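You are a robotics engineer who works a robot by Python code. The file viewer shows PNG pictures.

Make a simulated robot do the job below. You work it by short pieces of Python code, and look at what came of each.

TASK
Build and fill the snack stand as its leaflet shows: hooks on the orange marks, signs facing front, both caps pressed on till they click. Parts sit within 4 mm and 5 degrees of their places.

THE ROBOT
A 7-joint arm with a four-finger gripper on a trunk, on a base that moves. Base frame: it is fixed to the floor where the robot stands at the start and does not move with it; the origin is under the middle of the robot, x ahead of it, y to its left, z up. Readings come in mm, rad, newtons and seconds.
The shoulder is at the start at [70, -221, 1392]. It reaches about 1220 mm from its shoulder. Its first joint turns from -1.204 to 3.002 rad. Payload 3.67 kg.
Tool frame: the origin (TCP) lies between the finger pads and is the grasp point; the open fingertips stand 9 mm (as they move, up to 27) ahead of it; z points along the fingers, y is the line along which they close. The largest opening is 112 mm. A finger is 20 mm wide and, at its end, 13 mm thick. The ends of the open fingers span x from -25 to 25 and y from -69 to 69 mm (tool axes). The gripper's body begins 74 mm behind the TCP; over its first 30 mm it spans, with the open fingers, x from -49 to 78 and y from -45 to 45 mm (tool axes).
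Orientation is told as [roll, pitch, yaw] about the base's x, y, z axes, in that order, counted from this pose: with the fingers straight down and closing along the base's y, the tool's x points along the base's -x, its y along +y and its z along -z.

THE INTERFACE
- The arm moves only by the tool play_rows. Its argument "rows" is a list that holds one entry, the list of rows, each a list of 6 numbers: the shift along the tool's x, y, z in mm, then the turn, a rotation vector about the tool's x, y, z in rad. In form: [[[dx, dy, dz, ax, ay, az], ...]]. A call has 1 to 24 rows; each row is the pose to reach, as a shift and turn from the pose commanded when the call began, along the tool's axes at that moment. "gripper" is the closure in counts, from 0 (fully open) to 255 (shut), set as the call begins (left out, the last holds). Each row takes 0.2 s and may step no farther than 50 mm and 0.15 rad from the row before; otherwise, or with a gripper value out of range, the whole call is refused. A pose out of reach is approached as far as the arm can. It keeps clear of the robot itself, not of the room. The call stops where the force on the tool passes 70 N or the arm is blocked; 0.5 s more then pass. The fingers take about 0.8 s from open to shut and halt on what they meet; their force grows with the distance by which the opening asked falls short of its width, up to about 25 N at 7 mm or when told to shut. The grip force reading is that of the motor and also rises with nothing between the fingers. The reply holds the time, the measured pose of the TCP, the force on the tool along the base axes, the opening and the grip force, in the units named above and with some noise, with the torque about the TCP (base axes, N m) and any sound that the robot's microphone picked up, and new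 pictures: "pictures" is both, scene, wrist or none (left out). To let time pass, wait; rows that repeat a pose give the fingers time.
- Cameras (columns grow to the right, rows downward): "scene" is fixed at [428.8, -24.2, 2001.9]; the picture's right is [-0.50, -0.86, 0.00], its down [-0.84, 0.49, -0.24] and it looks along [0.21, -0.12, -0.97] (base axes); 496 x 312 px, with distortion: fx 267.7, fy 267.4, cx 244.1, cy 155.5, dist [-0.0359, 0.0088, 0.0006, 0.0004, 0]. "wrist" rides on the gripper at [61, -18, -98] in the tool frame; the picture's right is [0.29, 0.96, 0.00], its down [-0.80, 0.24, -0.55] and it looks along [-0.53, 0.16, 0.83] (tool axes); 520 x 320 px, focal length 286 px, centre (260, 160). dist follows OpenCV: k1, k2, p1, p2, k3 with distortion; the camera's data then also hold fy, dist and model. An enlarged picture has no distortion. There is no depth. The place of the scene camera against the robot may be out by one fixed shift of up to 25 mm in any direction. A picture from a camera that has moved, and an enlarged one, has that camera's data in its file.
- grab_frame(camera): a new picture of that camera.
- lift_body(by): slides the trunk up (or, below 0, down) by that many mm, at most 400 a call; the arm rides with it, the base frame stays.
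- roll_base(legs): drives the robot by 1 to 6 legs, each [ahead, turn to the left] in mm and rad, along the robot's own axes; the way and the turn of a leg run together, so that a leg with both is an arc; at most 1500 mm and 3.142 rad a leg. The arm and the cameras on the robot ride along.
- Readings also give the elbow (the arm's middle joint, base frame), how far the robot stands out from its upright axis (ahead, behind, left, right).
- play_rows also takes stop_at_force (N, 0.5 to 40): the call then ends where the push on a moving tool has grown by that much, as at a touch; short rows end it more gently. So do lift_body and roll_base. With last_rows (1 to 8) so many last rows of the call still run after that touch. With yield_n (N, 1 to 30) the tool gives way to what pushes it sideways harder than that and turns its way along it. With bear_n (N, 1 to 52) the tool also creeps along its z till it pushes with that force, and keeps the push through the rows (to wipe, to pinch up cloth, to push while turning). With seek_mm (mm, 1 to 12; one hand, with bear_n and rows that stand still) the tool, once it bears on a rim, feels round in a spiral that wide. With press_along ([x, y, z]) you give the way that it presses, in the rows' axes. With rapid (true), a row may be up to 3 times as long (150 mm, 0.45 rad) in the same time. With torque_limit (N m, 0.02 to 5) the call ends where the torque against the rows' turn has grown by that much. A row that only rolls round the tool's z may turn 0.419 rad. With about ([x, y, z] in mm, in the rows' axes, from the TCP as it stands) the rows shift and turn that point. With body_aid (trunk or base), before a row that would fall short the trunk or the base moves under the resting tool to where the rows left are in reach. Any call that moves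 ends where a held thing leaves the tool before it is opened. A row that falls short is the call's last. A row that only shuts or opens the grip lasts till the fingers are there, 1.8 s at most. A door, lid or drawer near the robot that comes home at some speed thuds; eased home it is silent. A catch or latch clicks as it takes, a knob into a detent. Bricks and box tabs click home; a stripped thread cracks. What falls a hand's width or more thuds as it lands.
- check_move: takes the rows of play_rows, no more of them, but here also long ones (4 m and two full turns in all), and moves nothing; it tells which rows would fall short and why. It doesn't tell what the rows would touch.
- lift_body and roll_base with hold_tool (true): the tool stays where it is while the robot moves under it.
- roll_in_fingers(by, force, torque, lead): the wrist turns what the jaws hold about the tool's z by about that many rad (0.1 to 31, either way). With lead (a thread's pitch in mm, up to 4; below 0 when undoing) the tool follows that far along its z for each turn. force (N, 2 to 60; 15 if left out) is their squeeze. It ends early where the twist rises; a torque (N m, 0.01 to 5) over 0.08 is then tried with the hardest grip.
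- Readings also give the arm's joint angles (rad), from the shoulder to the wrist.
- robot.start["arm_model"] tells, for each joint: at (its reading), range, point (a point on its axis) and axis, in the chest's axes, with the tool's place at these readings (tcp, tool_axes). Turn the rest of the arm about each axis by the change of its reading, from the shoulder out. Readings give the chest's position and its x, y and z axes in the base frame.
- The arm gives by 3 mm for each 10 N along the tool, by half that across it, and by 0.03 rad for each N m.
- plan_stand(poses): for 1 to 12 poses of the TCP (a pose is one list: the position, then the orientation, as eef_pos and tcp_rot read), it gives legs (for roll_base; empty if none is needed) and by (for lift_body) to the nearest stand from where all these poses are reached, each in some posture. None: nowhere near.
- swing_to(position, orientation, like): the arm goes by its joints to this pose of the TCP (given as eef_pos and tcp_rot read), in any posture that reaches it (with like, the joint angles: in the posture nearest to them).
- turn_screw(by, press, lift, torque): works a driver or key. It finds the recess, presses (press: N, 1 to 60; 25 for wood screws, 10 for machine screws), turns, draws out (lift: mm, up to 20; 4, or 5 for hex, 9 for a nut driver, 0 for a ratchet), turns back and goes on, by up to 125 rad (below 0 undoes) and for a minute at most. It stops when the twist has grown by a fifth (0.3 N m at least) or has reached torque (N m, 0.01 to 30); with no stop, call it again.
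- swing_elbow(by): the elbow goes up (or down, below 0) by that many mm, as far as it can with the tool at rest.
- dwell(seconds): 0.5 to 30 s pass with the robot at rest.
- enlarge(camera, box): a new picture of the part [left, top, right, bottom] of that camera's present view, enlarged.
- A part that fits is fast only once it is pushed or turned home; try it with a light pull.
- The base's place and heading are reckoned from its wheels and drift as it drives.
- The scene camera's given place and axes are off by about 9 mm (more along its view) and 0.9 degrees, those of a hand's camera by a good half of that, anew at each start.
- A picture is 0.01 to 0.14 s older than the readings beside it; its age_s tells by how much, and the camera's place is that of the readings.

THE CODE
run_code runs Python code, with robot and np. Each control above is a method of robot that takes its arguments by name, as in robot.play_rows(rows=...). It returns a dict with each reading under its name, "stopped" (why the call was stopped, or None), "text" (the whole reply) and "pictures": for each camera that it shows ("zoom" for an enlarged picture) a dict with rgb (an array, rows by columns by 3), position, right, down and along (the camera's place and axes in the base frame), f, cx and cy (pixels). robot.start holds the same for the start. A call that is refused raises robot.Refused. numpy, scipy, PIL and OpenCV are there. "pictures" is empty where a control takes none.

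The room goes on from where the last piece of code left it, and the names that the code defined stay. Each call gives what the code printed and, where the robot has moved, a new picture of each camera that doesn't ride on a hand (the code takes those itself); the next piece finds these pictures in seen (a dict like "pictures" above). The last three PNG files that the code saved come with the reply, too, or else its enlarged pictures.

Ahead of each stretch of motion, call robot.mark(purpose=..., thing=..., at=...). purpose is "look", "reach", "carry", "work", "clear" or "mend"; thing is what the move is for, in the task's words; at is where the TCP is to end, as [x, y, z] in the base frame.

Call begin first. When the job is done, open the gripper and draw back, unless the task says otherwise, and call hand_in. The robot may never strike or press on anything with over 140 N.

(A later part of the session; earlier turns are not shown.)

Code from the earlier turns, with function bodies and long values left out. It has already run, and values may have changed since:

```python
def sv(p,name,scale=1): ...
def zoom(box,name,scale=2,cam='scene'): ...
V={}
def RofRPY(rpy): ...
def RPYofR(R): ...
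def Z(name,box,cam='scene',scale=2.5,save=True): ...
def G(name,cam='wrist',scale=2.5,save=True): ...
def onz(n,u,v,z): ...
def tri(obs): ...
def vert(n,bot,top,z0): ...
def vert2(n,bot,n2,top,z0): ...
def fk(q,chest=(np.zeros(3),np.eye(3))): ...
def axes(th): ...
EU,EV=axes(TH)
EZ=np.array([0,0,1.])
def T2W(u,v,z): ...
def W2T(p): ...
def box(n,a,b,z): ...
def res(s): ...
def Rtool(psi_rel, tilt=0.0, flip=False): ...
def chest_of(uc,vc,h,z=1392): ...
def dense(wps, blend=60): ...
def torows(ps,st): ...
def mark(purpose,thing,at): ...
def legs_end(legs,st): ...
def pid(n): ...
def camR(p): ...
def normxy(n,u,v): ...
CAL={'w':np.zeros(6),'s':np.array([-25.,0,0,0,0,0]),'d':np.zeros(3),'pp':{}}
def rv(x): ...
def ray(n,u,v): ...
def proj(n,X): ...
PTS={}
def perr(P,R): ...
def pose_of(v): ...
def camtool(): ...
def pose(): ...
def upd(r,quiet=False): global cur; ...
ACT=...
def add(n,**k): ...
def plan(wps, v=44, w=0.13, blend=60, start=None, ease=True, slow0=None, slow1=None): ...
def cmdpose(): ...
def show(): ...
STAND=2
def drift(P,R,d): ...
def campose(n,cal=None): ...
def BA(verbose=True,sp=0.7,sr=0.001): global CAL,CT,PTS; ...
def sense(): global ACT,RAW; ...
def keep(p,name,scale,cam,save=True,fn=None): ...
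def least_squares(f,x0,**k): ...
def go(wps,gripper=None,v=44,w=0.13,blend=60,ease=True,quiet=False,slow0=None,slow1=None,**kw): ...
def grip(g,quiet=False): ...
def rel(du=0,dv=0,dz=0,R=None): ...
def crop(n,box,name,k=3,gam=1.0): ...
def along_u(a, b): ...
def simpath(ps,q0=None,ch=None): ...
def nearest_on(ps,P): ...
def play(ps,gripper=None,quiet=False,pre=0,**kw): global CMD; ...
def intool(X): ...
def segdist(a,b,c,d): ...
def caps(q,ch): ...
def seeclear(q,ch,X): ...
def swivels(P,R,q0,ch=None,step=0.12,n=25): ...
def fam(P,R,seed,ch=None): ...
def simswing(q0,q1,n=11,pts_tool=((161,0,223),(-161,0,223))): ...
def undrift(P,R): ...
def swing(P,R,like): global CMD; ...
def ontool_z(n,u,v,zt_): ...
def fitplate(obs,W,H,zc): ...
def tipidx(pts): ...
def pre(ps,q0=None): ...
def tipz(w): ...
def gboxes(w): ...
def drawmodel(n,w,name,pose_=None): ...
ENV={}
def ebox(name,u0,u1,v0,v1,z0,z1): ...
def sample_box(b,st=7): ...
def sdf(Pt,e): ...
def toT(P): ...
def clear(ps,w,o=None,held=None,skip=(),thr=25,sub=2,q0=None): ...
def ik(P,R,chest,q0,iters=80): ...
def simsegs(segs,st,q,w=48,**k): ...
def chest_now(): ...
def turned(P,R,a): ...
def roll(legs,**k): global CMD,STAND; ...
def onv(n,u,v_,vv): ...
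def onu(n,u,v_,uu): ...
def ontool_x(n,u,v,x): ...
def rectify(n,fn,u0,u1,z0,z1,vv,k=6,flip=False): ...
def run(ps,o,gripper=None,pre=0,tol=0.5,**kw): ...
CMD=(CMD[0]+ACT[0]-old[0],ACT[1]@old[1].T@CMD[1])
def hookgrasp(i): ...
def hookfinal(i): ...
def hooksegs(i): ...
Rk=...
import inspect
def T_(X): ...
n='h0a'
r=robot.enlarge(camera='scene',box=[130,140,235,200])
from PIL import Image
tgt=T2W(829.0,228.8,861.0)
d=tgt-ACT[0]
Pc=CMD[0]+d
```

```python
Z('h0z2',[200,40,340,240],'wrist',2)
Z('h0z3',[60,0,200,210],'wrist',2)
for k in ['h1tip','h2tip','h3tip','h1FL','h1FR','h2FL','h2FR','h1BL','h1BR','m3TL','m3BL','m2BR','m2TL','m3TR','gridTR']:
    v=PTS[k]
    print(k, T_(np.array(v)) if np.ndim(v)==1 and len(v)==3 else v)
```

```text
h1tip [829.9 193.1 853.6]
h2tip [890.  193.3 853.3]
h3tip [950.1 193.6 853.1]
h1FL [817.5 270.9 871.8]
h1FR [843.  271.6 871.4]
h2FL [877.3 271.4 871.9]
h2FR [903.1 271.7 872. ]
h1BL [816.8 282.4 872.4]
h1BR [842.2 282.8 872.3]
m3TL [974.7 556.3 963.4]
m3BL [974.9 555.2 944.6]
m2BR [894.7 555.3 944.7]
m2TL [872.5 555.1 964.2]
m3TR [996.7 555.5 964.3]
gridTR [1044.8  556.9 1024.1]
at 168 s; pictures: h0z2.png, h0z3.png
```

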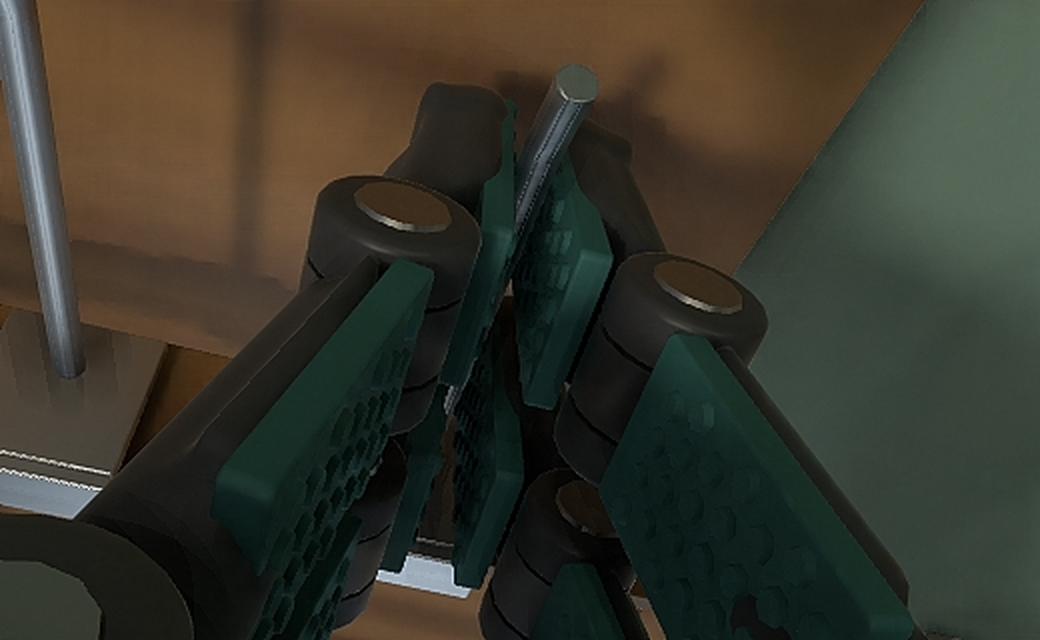

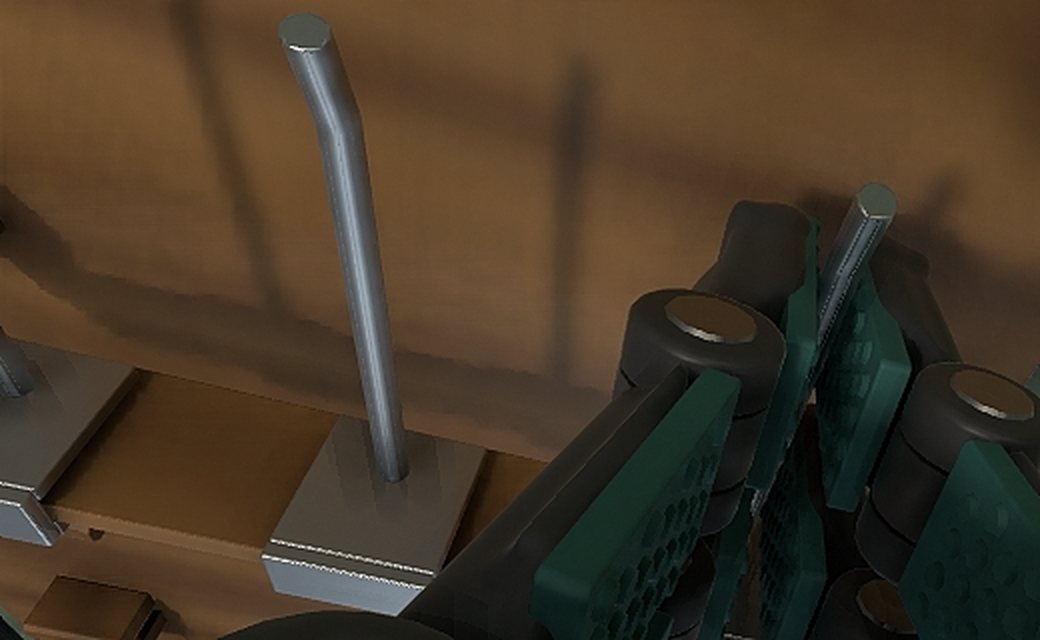

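```python
print('h2tip tri', tri([('h0a',389,12),('h0z3',305,32)]))
X=tri([('h0a',389,12),('h0z3',305,32)]); X=X[0] if isinstance(X,tuple) else X; print(T_(X))
X=tri([('h0a',401,306),('h0z3',396,472)]); X=X[0] if isinstance(X,tuple) else X; print('root',T_(X))
X=tri([('h0a',325,345),('h0z3',269,540)]); X=X[0] if isinstance(X,tuple) else X; print('FR',T_(X))
for nm,(u,v,z) in dict(h2tip=(305,32,853.3),h2root=(396,472,850),h2FR=(269,540,872),h2FL=(435,574,872),h2BR=(274,590,872),h2botR=(337,416,842),h2botL=(486,450,842),h1tip=(877,201,853.3)).items():
    print(nm,T_(onz('h0z3',u,v,z)))
print('tip in tool', np.round(intool(onz('h0z3',877,201,853.3)),1))
print('BL',T_(onz('h0z2',468,596,872)), np.round(intool(onz('h0z2',468,596,872)),1))
for s in hooksegs(0): print(s if not isinstance(s,(list,tuple)) else [ (T_(w[0]), w[2:] ) if isinstance(w,tuple) else w for w in s])
```

```text
h2tip tri (array([ 623.39, -473.88,  853.45]), [0.2, 0.2])
[889.9 194.1 853.4]
root [890.4 277.6 849.3]
FR [904.6 279.1 867. ]
h2tip [890.  194.5 853.3]
h2root [890.1 276.5 850. ]
h2FR [900.5 269.2 872. ]
h2FL [875.4 268.9 872. ]
h2BR [903.3 286.8 872. ]
h2botR [903.2 275.2 842. ]
h2botL [876.7 274.9 842. ]
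h1tip [828.3 194.5 853.3]
tip in tool [37.2 -0.2 -4.8]
BL [815.5 286.1 872. ] [-55.1  13.3   9.1]
['carry0', [(array([ 670.44, -424.13,  980.34]), array([[-0.91,  0.25,  0.33],
       [ 0.24,  0.97, -0.09],
       [-0.34,  0.  , -0.94]]), 60), (array([ 678.13, -281.48, 1000.  ]), array([[-0.91,  0.25,  0.33],
       [ 0.24,  0.97, -0.09],
       [-0.34,  0.  , -0.94]]), 80), (array([ 715.04,  -94.83, 1005.  ]), array([[-0.91,  0.25,  0.33],
       [ 0.24,  0.97, -0.09],
       [-0.34,  0.  , -0.94]]), 60), (array([ 785.05,  176.81, 1047.54]), array([[-0.91,  0.25,  0.33],
       [ 0.24,  0.97, -0.09],
       [-0.34,  0.  , -0.94]]), 15), (array([ 812.2 ,  169.95, 1047.54]), array([[-0.91,  0.25,  0.33],
       [ 0.24,  0.97, -0.09],
       [-0.34,  0.  , -0.94]]), 8), (array([ 812.2 ,  169.95, 1024.54]), array([[-0.91,  0.25,  0.33],
       [ 0.24,  0.97, -0.09],
       [-0.34,  0.  , -0.94]]))]]
at 168 s; pictures: none, as the robot has not moved
```

```python
Z('h0z4',[75,125,175,210],'wrist',2)
for uu in (902.4,902.9,903.4):
  print(uu,[ (nm,T_(onu('h0z3',u,v,uu))) for nm,(u,v) in dict(botR=(337,416),d1=(269,540),d2=(263,556),BR=(274,590)).items()])
Z('h0z5',[0,110,60,190],'wrist',2)
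```

```text
902.4 [('botR', array([902.4, 273.3, 843.3])), ('d1', array([902.4, 273.5, 869.8])), ('d2', array([902.4, 274.4, 872.3])), ('BR', array([902.4, 284.5, 873. ]))]
902.9 [('botR', array([902.9, 274.5, 842.5])), ('d1', array([902.9, 274.7, 869.2])), ('d2', array([902.9, 275.6, 871.7])), ('BR', array([902.9, 285.7, 872.5]))]
903.4 [('botR', array([903.4, 275.7, 841.6])), ('d1', array([903.4, 275.9, 868.6])), ('d2', array([903.4, 276.8, 871.1])), ('BR', array([903.4, 287. , 871.9]))]
at 168 s; pictures: h0z4.png, h0z5.png
```

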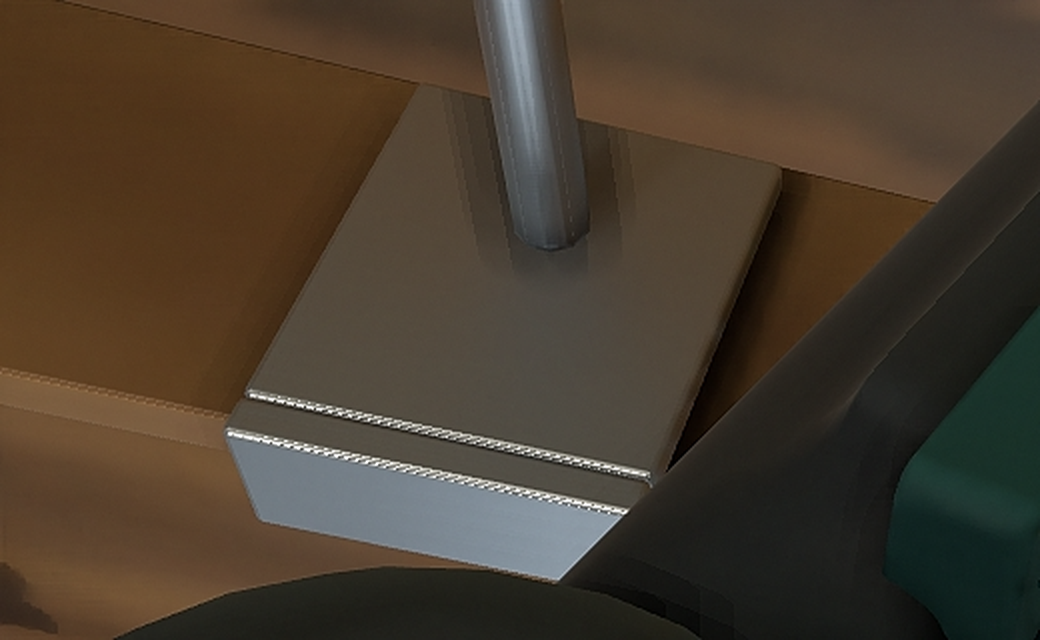

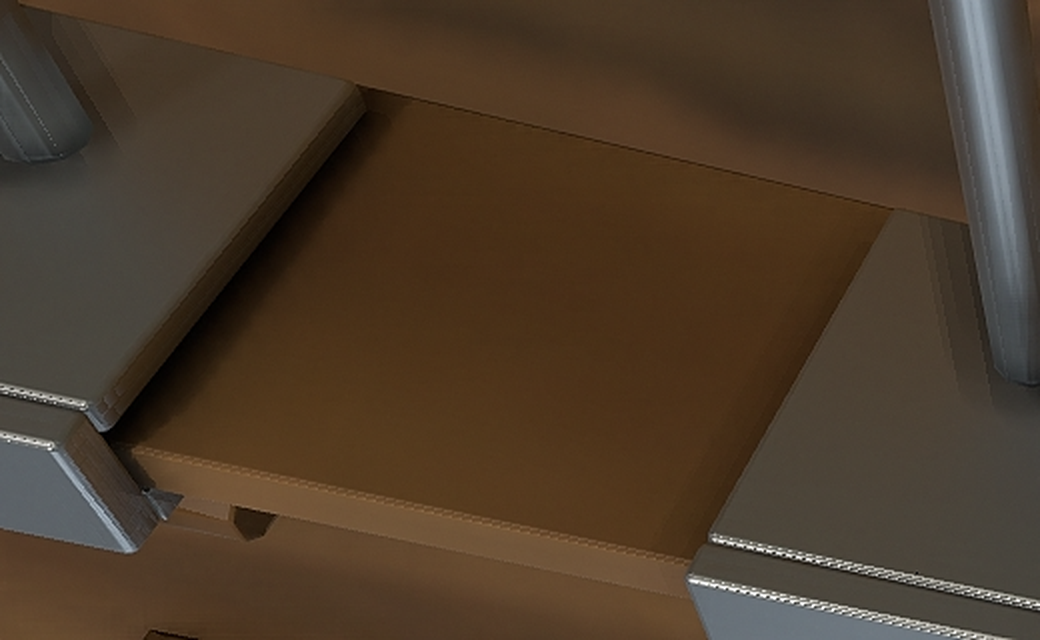

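```python
HOFF=dict(v=49.2,ztop=11.3)
P0=CMD[0].copy()
pi0=T2W(219.5+1.5,188,1047.6)
wps=[(P0+[0,0,110],Rk,60),(T2W(690,200,1000),Rk,80),(T2W(500,190,1015),Rk,60),(pi0,Rk)]
ps=plan(wps,slow0=(25,14))
o=pre(ps)
import copy
held=None
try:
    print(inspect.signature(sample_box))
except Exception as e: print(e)
print(clear(ps,5,o,skip=('hook0','hookrack')))
print([k for k in ENV])
print(ENV['postL'],ENV['base'])
```

```text
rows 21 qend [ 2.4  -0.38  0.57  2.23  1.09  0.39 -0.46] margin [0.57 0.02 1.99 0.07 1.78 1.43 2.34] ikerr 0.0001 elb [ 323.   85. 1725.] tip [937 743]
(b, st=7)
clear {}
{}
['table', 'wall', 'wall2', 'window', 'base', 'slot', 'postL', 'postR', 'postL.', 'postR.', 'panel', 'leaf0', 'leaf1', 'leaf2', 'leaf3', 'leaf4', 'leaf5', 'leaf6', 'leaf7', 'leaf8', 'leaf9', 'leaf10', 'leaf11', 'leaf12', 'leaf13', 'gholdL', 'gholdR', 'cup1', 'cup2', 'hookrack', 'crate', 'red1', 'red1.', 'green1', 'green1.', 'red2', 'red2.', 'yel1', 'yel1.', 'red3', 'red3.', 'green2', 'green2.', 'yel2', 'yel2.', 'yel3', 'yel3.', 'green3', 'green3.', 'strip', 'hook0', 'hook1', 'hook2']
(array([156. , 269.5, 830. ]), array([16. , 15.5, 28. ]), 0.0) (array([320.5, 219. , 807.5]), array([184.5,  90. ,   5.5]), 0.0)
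at 168 s; pictures: none, as the robot has not moved
```

```python
ebox('grid',165,477,265.5,271.5,850,1088); ebox('header',165,477,265.5,271.5,1088,1158)
print(ENV['postL.'],ENV['postR.'])
print(type(o), len(o) if hasattr(o,'__len__') else '')
try:
    for x in o: print(np.round(x[0],2) if isinstance(x,(tuple,list)) else np.round(x,2))
except Exception as e: print(e, o.keys())
print([j['range'] for j in robot.start['arm_model']['joints']] if 'joints' in robot.start['arm_model'] else robot.start['arm_model'])
```

```text
(array([156. , 269.5, 990. ]), array([ 13. ,  13.5, 188. ]), 0.0) (array([486. , 268.5, 990. ]), array([ 13. ,  13.5, 188. ]), 0.0)
<class 'list'> 21
[ 2.08  0.76 -0.15  2.01 -0.11  0.32 -0.66]
[ 2.11  0.75 -0.16  2.02 -0.11  0.32 -0.66]
[ 2.14  0.74 -0.18  2.04 -0.1   0.31 -0.66]
[ 2.2   0.73 -0.22  2.07 -0.09  0.29 -0.66]
[ 2.28  0.69 -0.26  2.12 -0.08  0.27 -0.66]
[ 2.33  0.64 -0.27  2.19 -0.04  0.29 -0.64]
[ 2.33  0.58 -0.23  2.26 -0.    0.35 -0.61]
[ 2.32  0.51 -0.18  2.32  0.05  0.4  -0.59]
[ 2.3   0.45 -0.12  2.37  0.1   0.45 -0.56]
[ 2.28  0.38 -0.06  2.4   0.17  0.5  -0.52]
[ 2.27  0.31  0.02  2.42  0.24  0.53 -0.49]
[ 2.25  0.23  0.09  2.44  0.31  0.56 -0.45]
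[ 2.25  0.15  0.17  2.44  0.39  0.57 -0.42]
[ 2.25  0.07  0.24  2.44  0.47  0.57 -0.39]
[ 2.27 -0.02  0.31  2.42  0.56  0.56 -0.36]
[ 2.29 -0.1   0.37  2.39  0.65  0.53 -0.34]
[ 2.32 -0.19  0.43  2.36  0.74  0.49 -0.34]
[ 2.35 -0.28  0.49  2.32  0.84  0.44 -0.34]
[ 2.39 -0.35  0.52  2.28  0.93  0.39 -0.34]
[ 2.39 -0.35  0.56  2.25  1.05  0.41 -0.45]
[ 2.4  -0.38  0.57  2.23  1.09  0.39 -0.46]
{'at': [2.4494, 0.42045, -0.70616, 2.10347, 0.60092, -0.31468, -1.36537], 'range': [[-1.15192, 2.96706], [-0.40143, 2.56563], [-2.56563, 2.56563], [0.03491, 2.51327], [-2.86234, 2.86234], [-2.00713, 2.00713], [-3.00197, 3.00197]], 'point': [[69.7, -135.3, 0.2], [69.7, -220.6, 0.2], [160.6, -284.2, 109.9], [387.9, -454.3, 340.7], [423.7, -524.8, 204.0], [444.4, -623.9, -106.3], [444.4, -623.9, -161.3]], 'axis': [[0.0, -1.0, 0.0006], [0.77, -0.0004, -0.6381], [0.5825, -0.4078, 0.7032], [0.6978, 0.6945, -0.1753], [0.0633, -0.3036, -0.9507], [-0.9789, -0.2041, 0.0], [0.0002, -0.0006, -1.0]], 'slides': [False, False, False, False, False, False, False], 'tcp': [444.4, -624.0, -327.8], 'tool_axes': [[-1.0, -0.0001, -0.0002], [-0.0001, 1.0, -0.0006], [0.0002, -0.0006, -1.0]]}
at 168 s; pictures: none, as the robot has not moved
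```

```python
ps2=ps+[(T2W(221,219.3,1047.6),Rk),(T2W(221,219.3,1022),Rk)]
rows=torows(ps2,CMD)
r=robot.check_move(rows=[rows] if np.ndim(rows)==2 else rows)
print(r['text'])
```

```text
every row is in reach
at 168 s; pictures: scene
```

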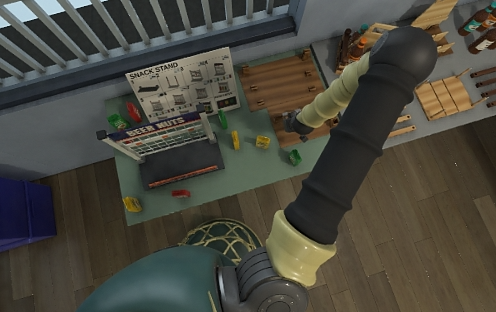

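```python
wps=[(P0+[0,0,110],Rk,60),(T2W(690,192,990),Rk,80),(T2W(500,181,1000),Rk,60),(pi0,Rk)]
ps=plan(wps,slow0=(25,14))
o=pre(ps)
mark('carry','first hook',hookfinal(0))
run(ps,o)
sense(); perr(pi0,Rk)
G('h0d','wrist',2.5)
```

```text
rows 21 qend [ 2.4  -0.38  0.57  2.23  1.08  0.39 -0.46] margin [0.56 0.02 1.99 0.07 1.78 1.39 2.34] ikerr 0.0001 elb [ 323.   85. 1725.] tip [937 748]
t 172.9 T [ 219.8  190.9 1048. ] F [0.  0.7 0.4] Tq [ 0.03 -0.02  0.02] w 5.0 gf 22.5 | q [ 2.27 -0.21  0.66  2.23  1.19  0.6  -0.68] elb [ 408.  144. 1700.] chz 1395.1 stop None []
   err [-1.2  2.9  0.4] [ 0.7 -2.6 -5.3] lean [0.0002, -0.0004]
at 173 s; pictures: scene, h0d.png
```

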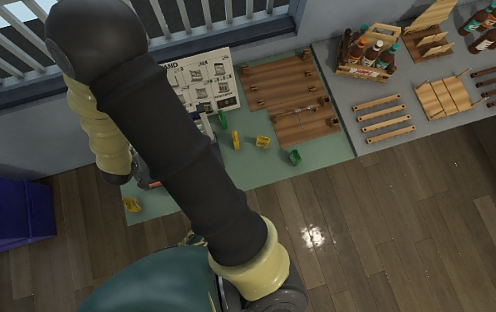

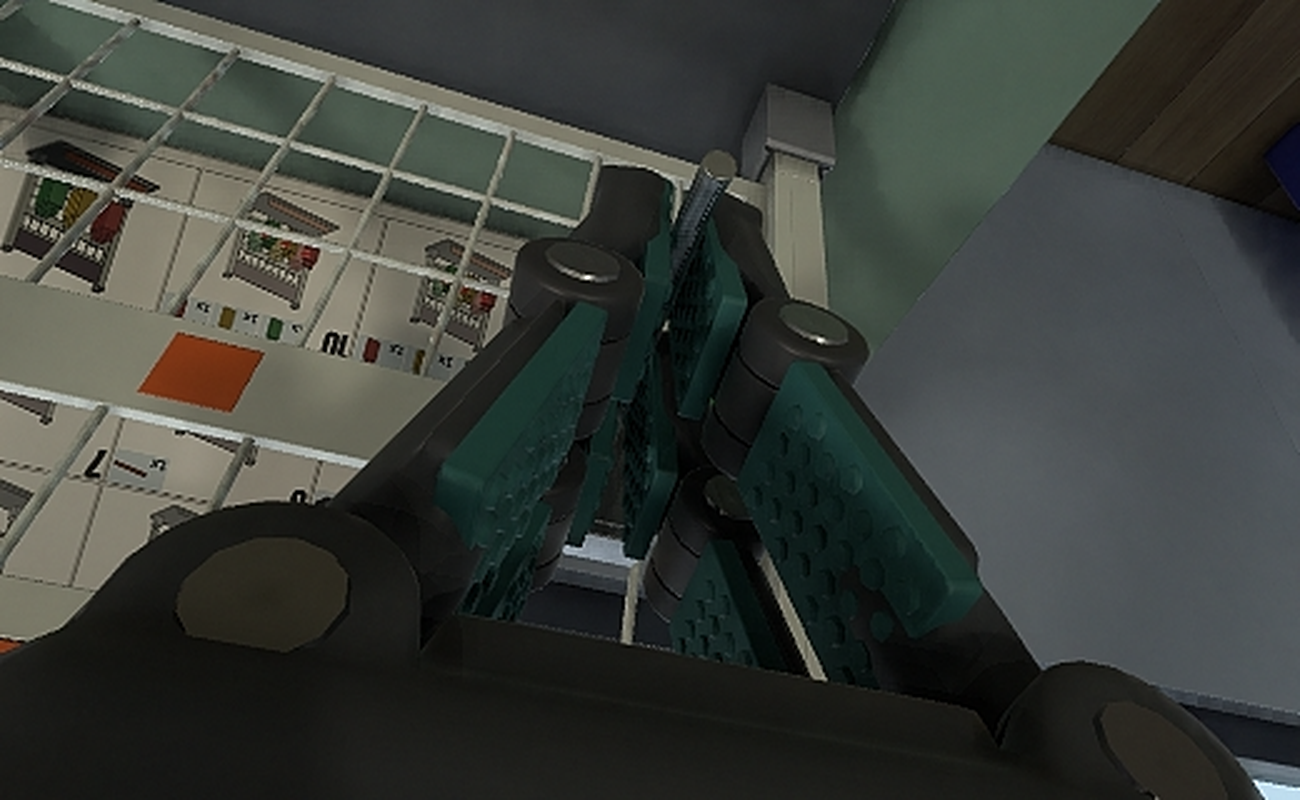

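```python
Z('h0e',[0,100,180,260],'wrist',2.5,save=True)
Z('h0f',[200,190,360,290],'wrist',2.5,save=True)
n='h0d'
for vv in (266,):
  for nm,(u,v) in dict(mBR=(179,332),mBL=(264,352),mTL=(233,412),mTR=(138,392),w1=(104,407),w2=(249,440),wire_a=(634,570),wire_b=(627,640),wire2a=(765,560),wire2b=(818,676),postFR=(776,157),postFL=(818,166)).items():
    print(nm,T_(onv(n,u,v,vv)))
rectify(n,'h0rect.png',130,400,900,1100,267,k=4)
```

```text
mBR [ 331.   266.  1010.4]
mBL [ 309.6  266.  1010.5]
mTL [ 309.   266.  1030.3]
mTR [ 331.1  266.  1030.4]
w1 [ 335.8  266.  1036.4]
w2 [ 302.4  266.  1037. ]
wire_a [ 203.1  266.  1050.4]
wire_b [ 202.8  266.  1068.3]
wire2a [ 167.6  266.  1040.2]
wire2b [ 153.5  266.  1068.4]
postFR [162.3 266.  851.9]
postFL [142.6 266.  849.2]
at 173 s; pictures: h0e.png, h0f.png, h0rect.png.png
```

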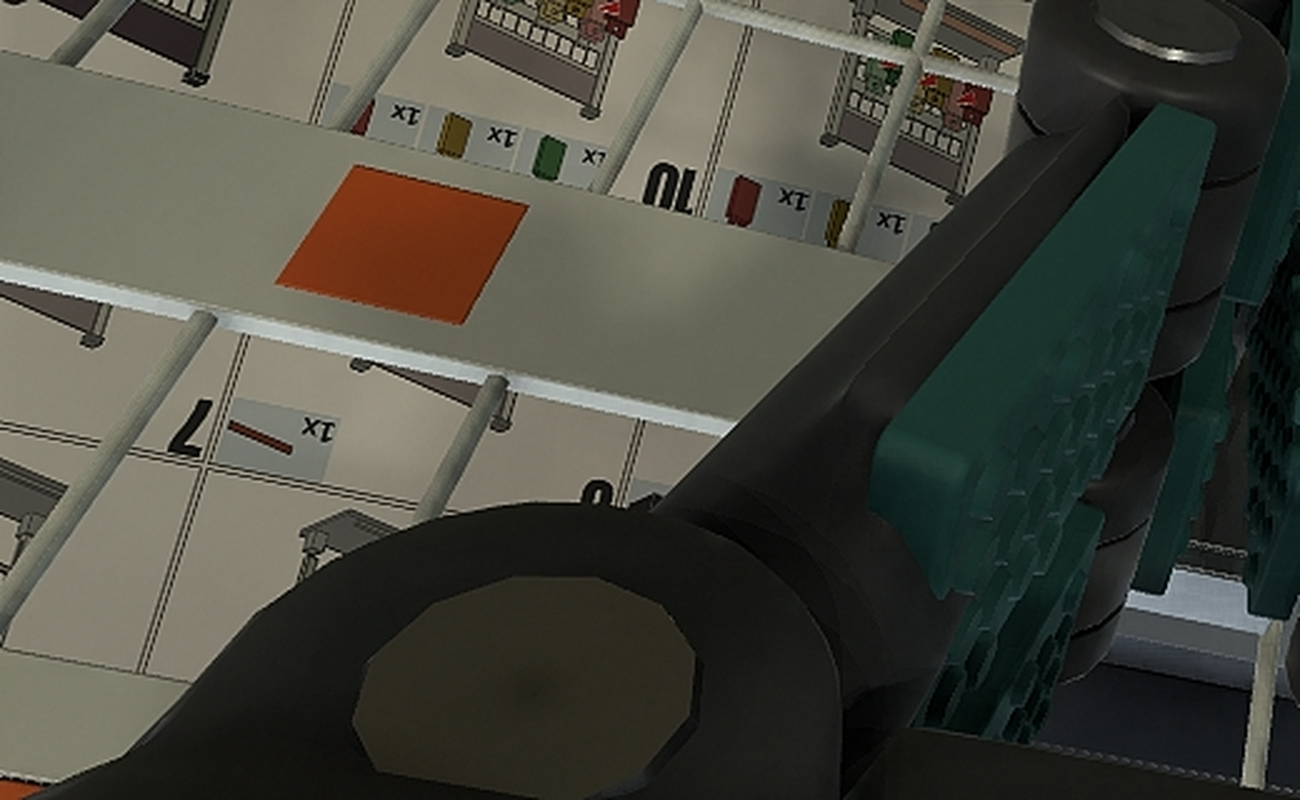

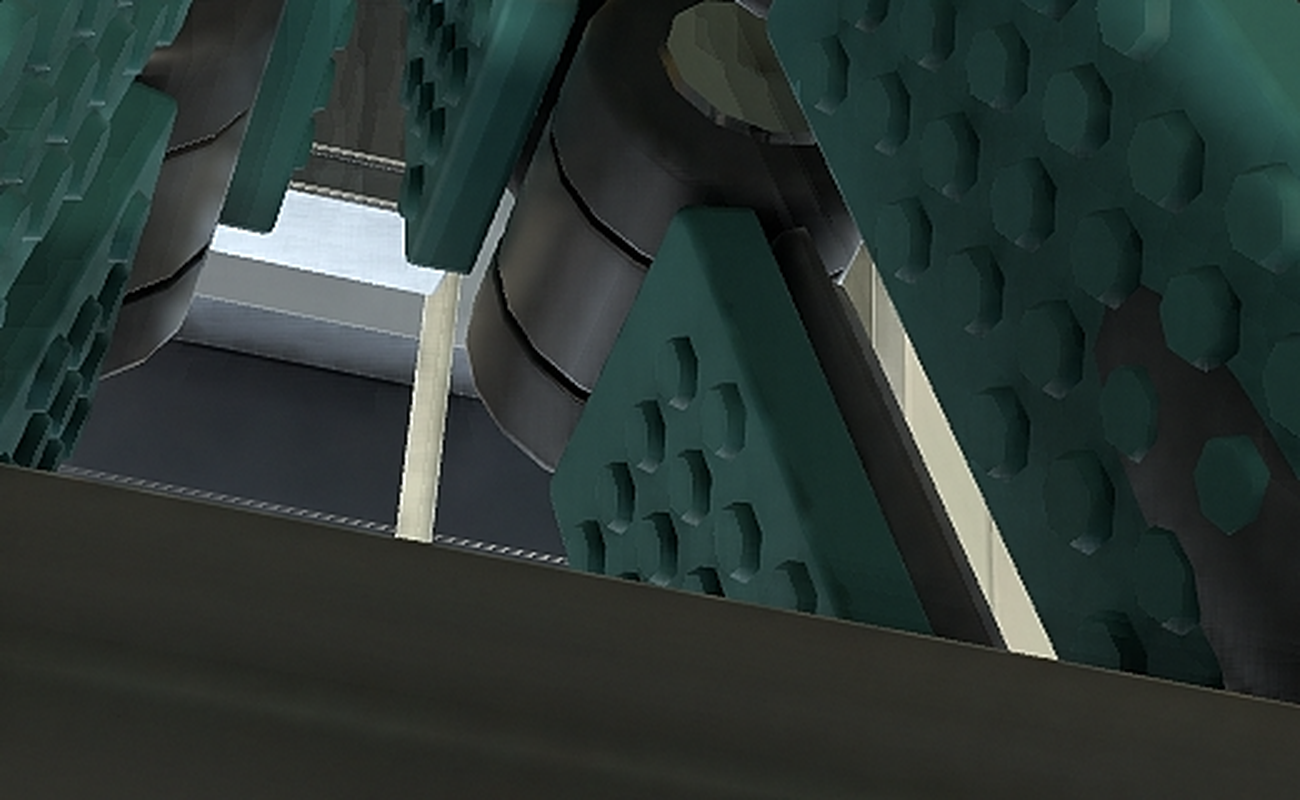

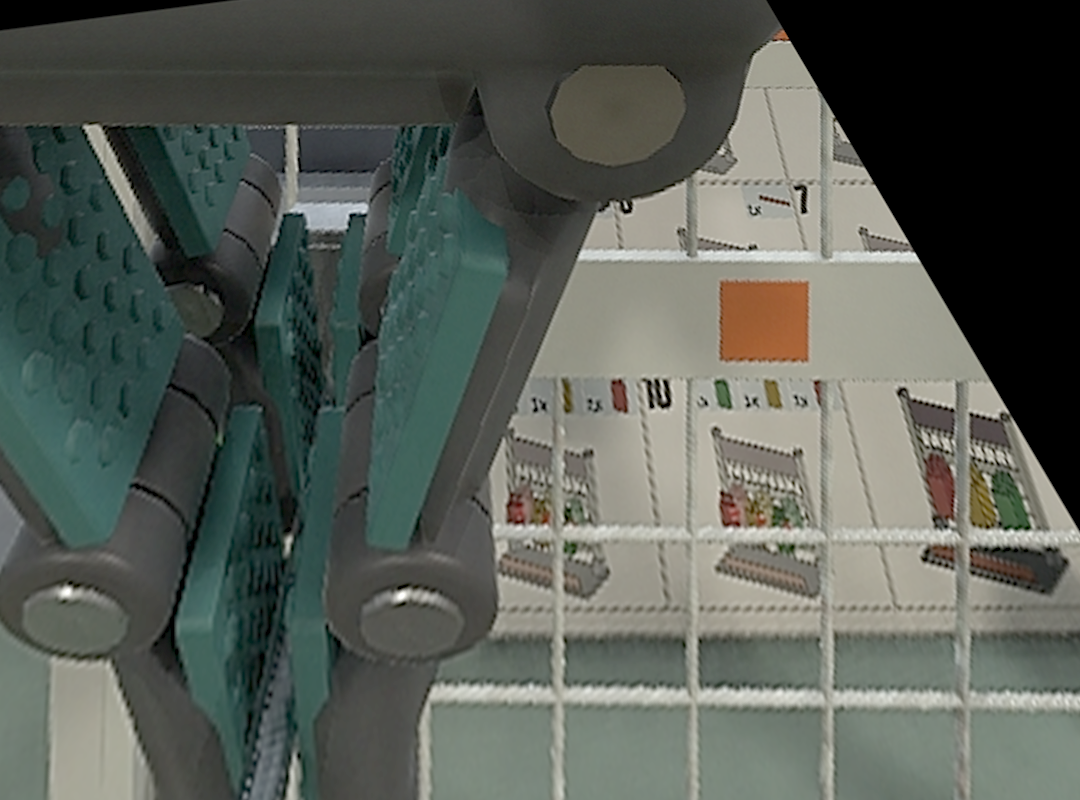

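```python
print('BL',T_(onv('h0f',438,294,W2T(ACT[0])[1]+55)))
def avgpose(k=4):
    Ps=[]
    for i in range(k):
        sense(); Ps.append(ACT[0].copy())
    return np.mean(Ps,0)
A=avgpose(); print(T_(A))
tgt=T2W(219.9,219.6,1050.0)
d=tgt-A
P1=CMD[0]+d
ps=plan([(CMD[0]+d*np.array([1,1,1])-EV*20,Rk,5),(P1,Rk)],v=8,slow1=(4,1.3),ease=False)
print([T_(p[0]) for p in ps])
```

```text
BL [ 207.2  245.9 1058.6]
[ 219.8  190.9 1048. ]
[array([ 221. ,  198.5, 1049.5]), array([ 221.1,  205. , 1049.6]), array([ 221.1,  208.9, 1049.6]), array([ 221.1,  211.3, 1049.6]), array([ 221.1,  212.8, 1049.6]), array([ 221.1,  214.1, 1049.6]), array([ 221.1,  215.4, 1049.6]), array([ 221.1,  216.7, 1049.6])]
at 173 s; pictures: none, as the robot has not moved
```

```python
mark('carry','first hook',P1)
play(ps,stop_at_force=2.5)
sense(); print(T_(ACT[0]))
G('h0g','wrist',2.5)
Z('h0h',[200,190,360,290],'wrist',2)
```

```text
t 175.1 T [ 220.7  218.9 1049.3] F [ 0.4  0.1 -0.5] Tq [-0.05  0.01  0.02] w 5.0 gf 22.8 | q [ 2.28 -0.2   0.63  2.18  1.23  0.56 -0.75] elb [ 408.  146. 1698.] chz 1393.9 stop None []
   err [-0.4  2.2 -0.3] [ 0.1 -2.8 -5.3] lean [0.0001, -0.0001]
[ 220.7  218.9 1049.3]
at 175 s; pictures: scene, h0g.png, h0h.png
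```

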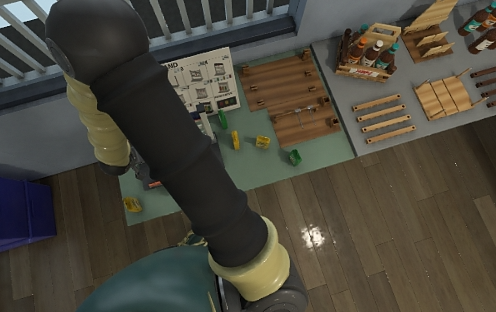

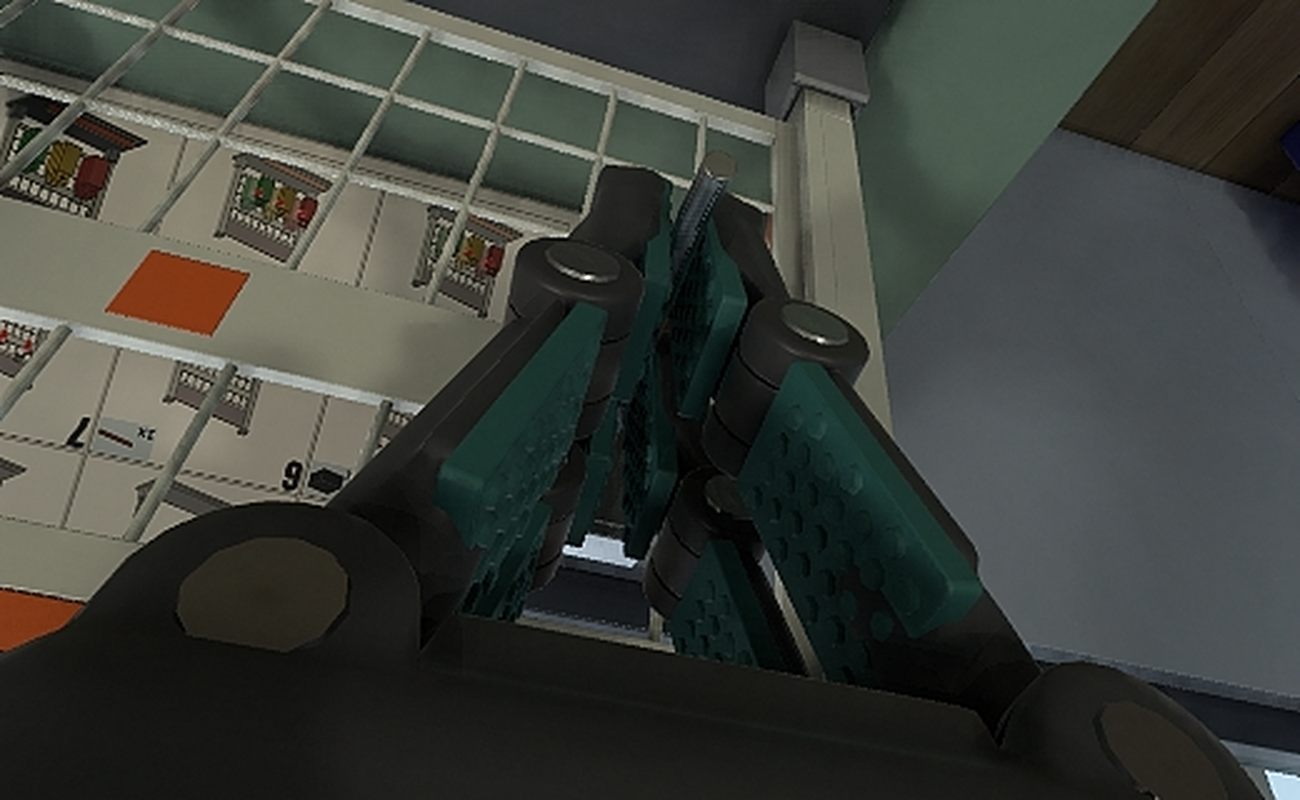

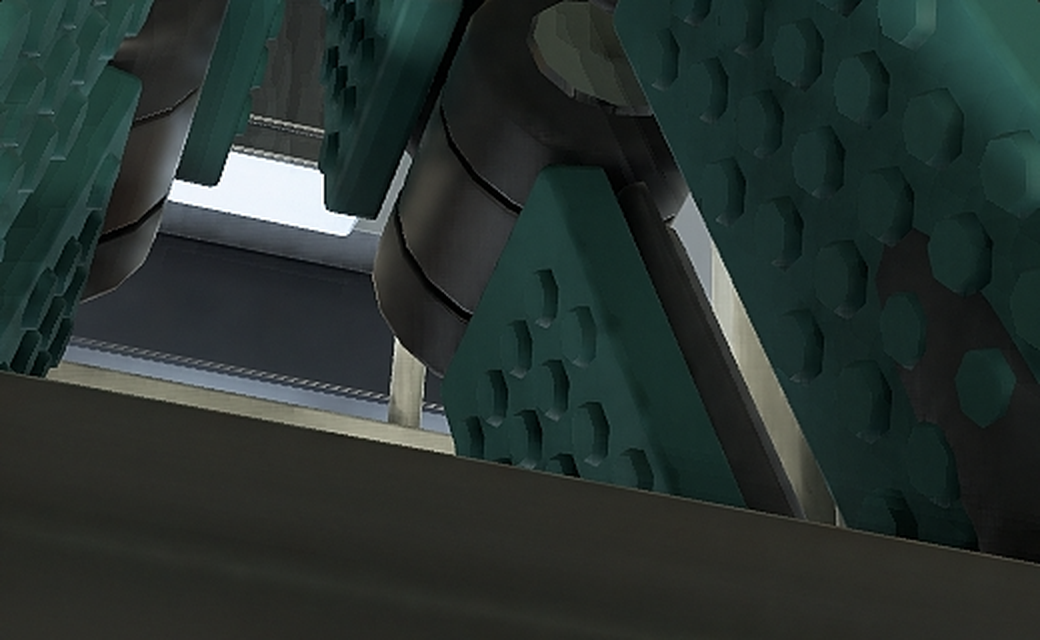

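```python
import cv2
Z('h0i',[0,60,180,220],'wrist',2.5,save=False)
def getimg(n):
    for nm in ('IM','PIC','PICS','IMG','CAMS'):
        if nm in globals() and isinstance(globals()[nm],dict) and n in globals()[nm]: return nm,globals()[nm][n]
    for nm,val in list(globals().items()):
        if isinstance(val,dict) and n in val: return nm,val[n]
nm,e=getimg('h0i'); print(nm,type(e), e.keys() if isinstance(e,dict) else [type(x) for x in e])
for a,b in [((179,332),(152,250)),((264,352),(249,273)),((233,412),(212,336)),((138,392),(106,311)),((104,407),(66,326)),((249,440),(232,365))]:
    X,e_=tri([('h0d',*a),('h0g',*b)]); print(T_(X),e_, T_(onv('h0g',*b,266.3)))
```

```text
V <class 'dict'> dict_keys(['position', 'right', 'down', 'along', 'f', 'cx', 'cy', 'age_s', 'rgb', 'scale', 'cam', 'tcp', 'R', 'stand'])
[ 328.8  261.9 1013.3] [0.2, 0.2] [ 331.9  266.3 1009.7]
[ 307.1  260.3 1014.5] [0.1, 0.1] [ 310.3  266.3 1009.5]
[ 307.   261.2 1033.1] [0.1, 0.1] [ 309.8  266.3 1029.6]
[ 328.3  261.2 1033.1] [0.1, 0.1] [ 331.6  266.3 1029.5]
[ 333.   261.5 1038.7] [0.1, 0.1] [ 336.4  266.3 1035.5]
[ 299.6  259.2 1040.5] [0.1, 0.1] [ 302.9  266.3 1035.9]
at 175 s; pictures: 367_zoom.png
```

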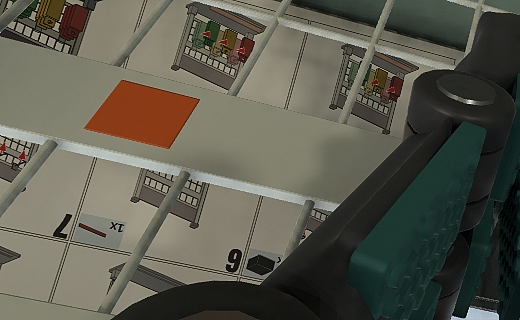

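```python
def sampleline(n,pts):
    im=V[n]['rgb'].astype(np.float32)
    uv=np.array([proj(n,p) for p in pts])
    s=V[n]['scale']
    return uv,im
uv,im=sampleline('h0g',[T2W(300,268.5,1000)]); print(uv,im.shape,V['h0g']['scale'])
rectify('h0g','h0rect2',130,400,900,1100,268.5,k=4)
```

```text
[[310.3  263.86]] (320, 520, 3) 2.5
at 175 s; pictures: h0rect2.png
```

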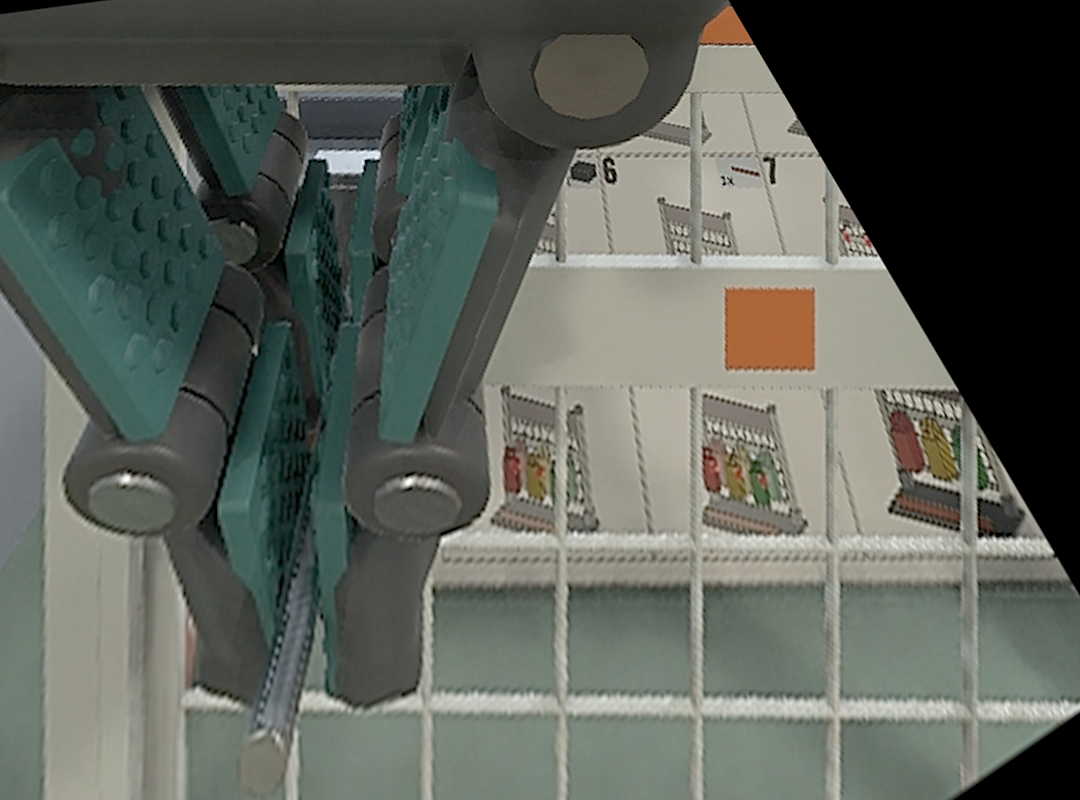

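```python
C0=CMD[0].copy()
ps=[(C0+EV*1.2-EU*0.3,Rk)]+[(C0+EV*1.2-EU*0.3-EZ*z,Rk) for z in (2,4.5,8,12,16,19,21,22.3,23.5,24.5,25.3)]
mark('carry','first hook',ps[-1][0])
play(ps,stop_at_force=3)
sense(); print(T_(ACT[0]), T_(CMD[0]))
G('h0j','wrist',2.5)
```

```text
t 176.7 T [ 219.3  221.6 1043.9] F [-0.1 -0.5 -0.1] Tq [-0.04  0.03  0.04] w 5.0 gf 22.2 | q [ 2.26 -0.21  0.62  2.17  1.23  0.56 -0.74] elb [ 408.  149. 1696.] chz 1393.9 stop stopped in row 5: the force on the tool changed by as much as was asked; the commanded pose now lies on the row's line, as far along as the tool got []
   err [-1.5  3.7  0. ] [ 1.1 -2.5 -5. ] lean [0.0001, -0.0002]
[ 219.3  221.6 1043.9] [ 220.8  217.9 1043.9]
at 177 s; pictures: scene, h0j.png
```

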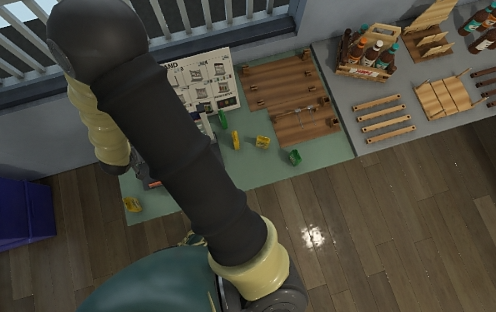

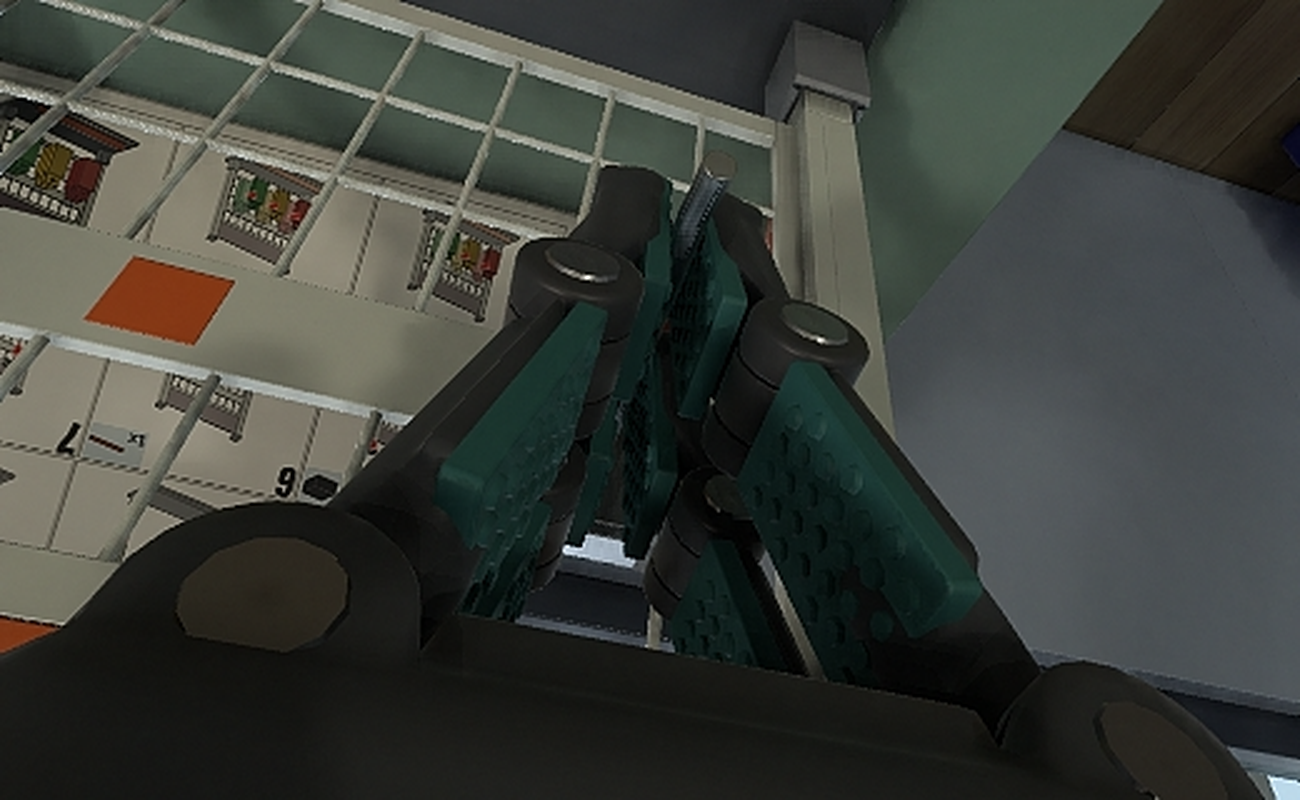

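```python
C0=CMD[0].copy()
ps=[(C0+EZ*0.7+EV*k,Rk) for k in (0.7,1.3,1.9,2.5,3.1,3.7,4.3)]
mark('work','first hook',ps[-1][0])
r=play(ps,stop_at_force=1.5)
sense(); print(T_(ACT[0]), T_(CMD[0]))
G('h0k','wrist',2.5)
```

```text
t 178.3 T [ 219.9  225.8 1046.5] F [-0.9 -1.5 -0.1] Tq [-0.02  0.03  0.03] w 5.0 gf 22.3 | q [ 2.24 -0.16  0.65  2.17  1.24  0.61 -0.8 ] elb [ 433.  158. 1684.] chz 1393.7 stop None []
   err [-0.9  3.6  2. ] [-0.3 -2.9 -3.6] lean [0.0001, -0.0002]
[ 219.9  225.8 1046.5] [ 220.8  222.2 1044.6]
at 178 s; pictures: scene, h0k.png
```

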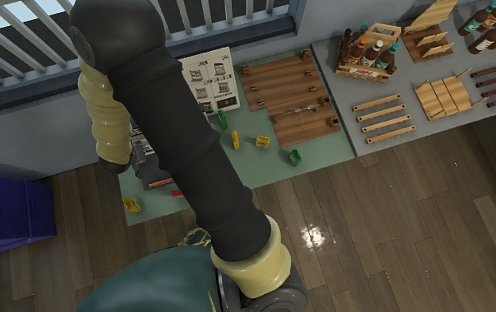

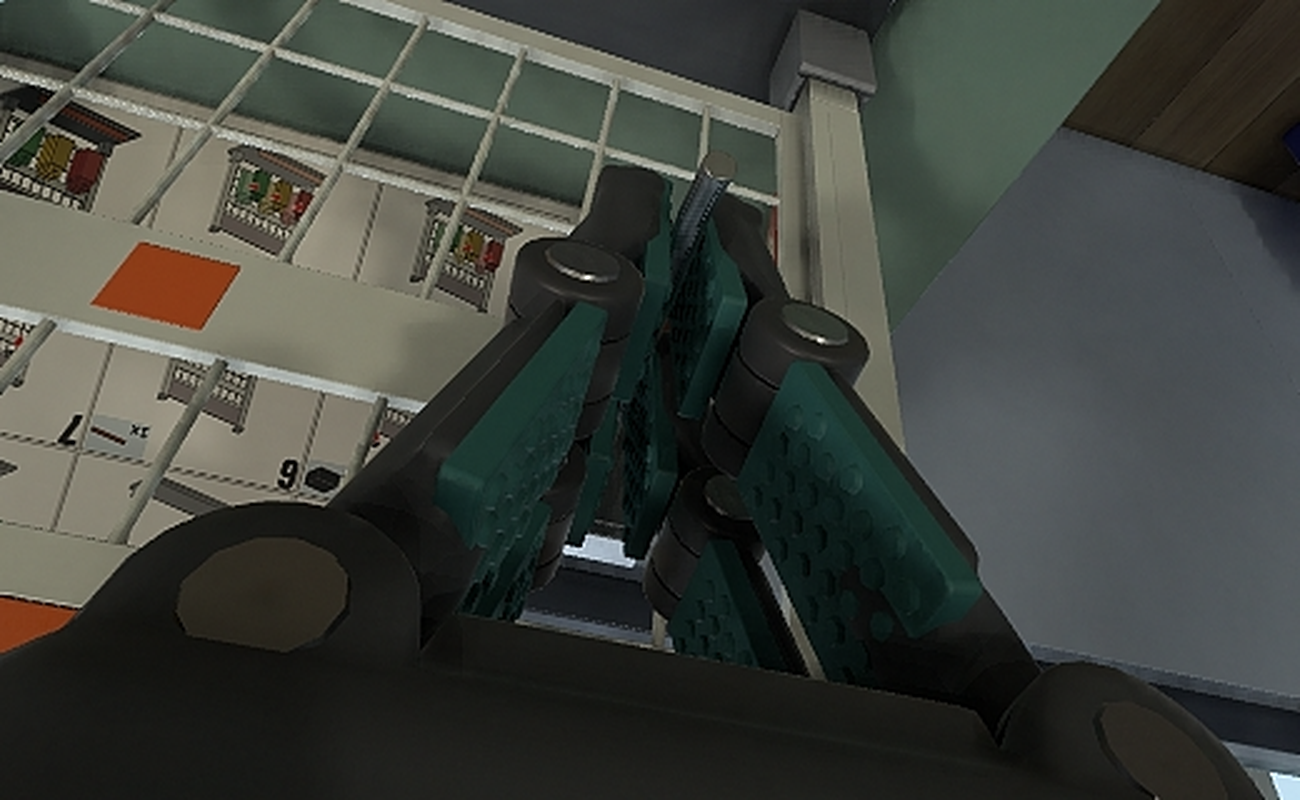

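```python
def markcorners(n,guess,rad=30):
    # sub-pixel corners of an orange mark
    im=V[n]['rgb'].astype(np.float32); s=V[n]['scale']
    big=cv2.resize(im,None,fx=5,fy=5,interpolation=cv2.INTER_CUBIC)
    sc=(big[...,0]-big[...,2])/(big.sum(2)+30)
    cx,cy=int(guess[0]/s*5),int(guess[1]/s*5)
    th=(sc[cy,cx]+0.06)/2
    m=(sc>th).astype(np.uint8)
    nl,lab=cv2.connectedComponents(m)
    m=(lab==lab[cy,cx]).astype(np.uint8)
    c=max(cv2.findContours(m,cv2.RETR_EXTERNAL,cv2.CHAIN_APPROX_NONE)[0],key=len)[:,0,:].astype(float)
    return (c+0.5)*s/5
def markfit(n,guess,vv=266.3):
    c=markcorners(n,guess)
    X=np.array([W2T(onv(n,p[0],p[1],vv)) for p in c[::3]])
    A=cv2.contourArea(X[:,[0,2]].astype(np.float32))
    M=cv2.moments(X[:,[0,2]].astype(np.float32))
    return round(M['m10']/M['m00'],1),round(M['m01']/M['m00'],1),round(np.sqrt(A),2)
for n,g in [('h0d',(203,372)),('h0g',(180,292)),('h0j',(160,300)),('h0k',(166,285))]:
    print(n,T_(V[n]['tcp']),markfit(n,g))
```

```text
h0d [ 219.8  190.9 1048. ] (320.4, 1020.4, np.float64(20.52))
h0g [ 220.7  218.9 1049.3] (320.9, 1019.6, np.float64(20.59))
h0j [ 219.3  221.6 1043.9] (320.1, 1019.6, np.float64(20.49))
h0k [ 219.9  225.8 1046.5] (318.7, 1021.2, np.float64(20.25))
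at 178 s; pictures: none, as the robot has not moved
```

```python
C0=CMD[0].copy()
ps=[(C0-EV*b-EZ*z,Rk) for z,b in ((2,0.3),(4.5,0.6),(8,1.4),(12,2.2),(15,2.6),(17,2.6),(18.3,2.6),(19.5,2.6),(20.6,2.6),(21.6,2.6))]
mark('carry','first hook',ps[-1][0])
r=play(ps,stop_at_force=3)
sense(); print(T_(ACT[0]), T_(CMD[0]))
G('h0l','wrist',2.5)
print(markfit('h0l',(110,330)))
```

```text
t 180.6 T [ 219.6  222.7 1026.6] F [-0.5  0.6  1.8] Tq [ 0.06 -0.    0.03] w 5.0 gf 22.2 | q [ 2.19 -0.17  0.64  2.16  1.18  0.63 -0.75] elb [ 427.  173. 1667.] chz 1393.7 stop None []
   err [-1.2  3.1  3.7] [ 3.9 -1.9 -6.6] lean [0.0001, -0.0002]
[ 219.6  222.7 1026.6] [ 220.8  219.6 1023. ]
(320.5, 1020.7, np.float64(20.61))
at 181 s; pictures: scene, h0l.png
```

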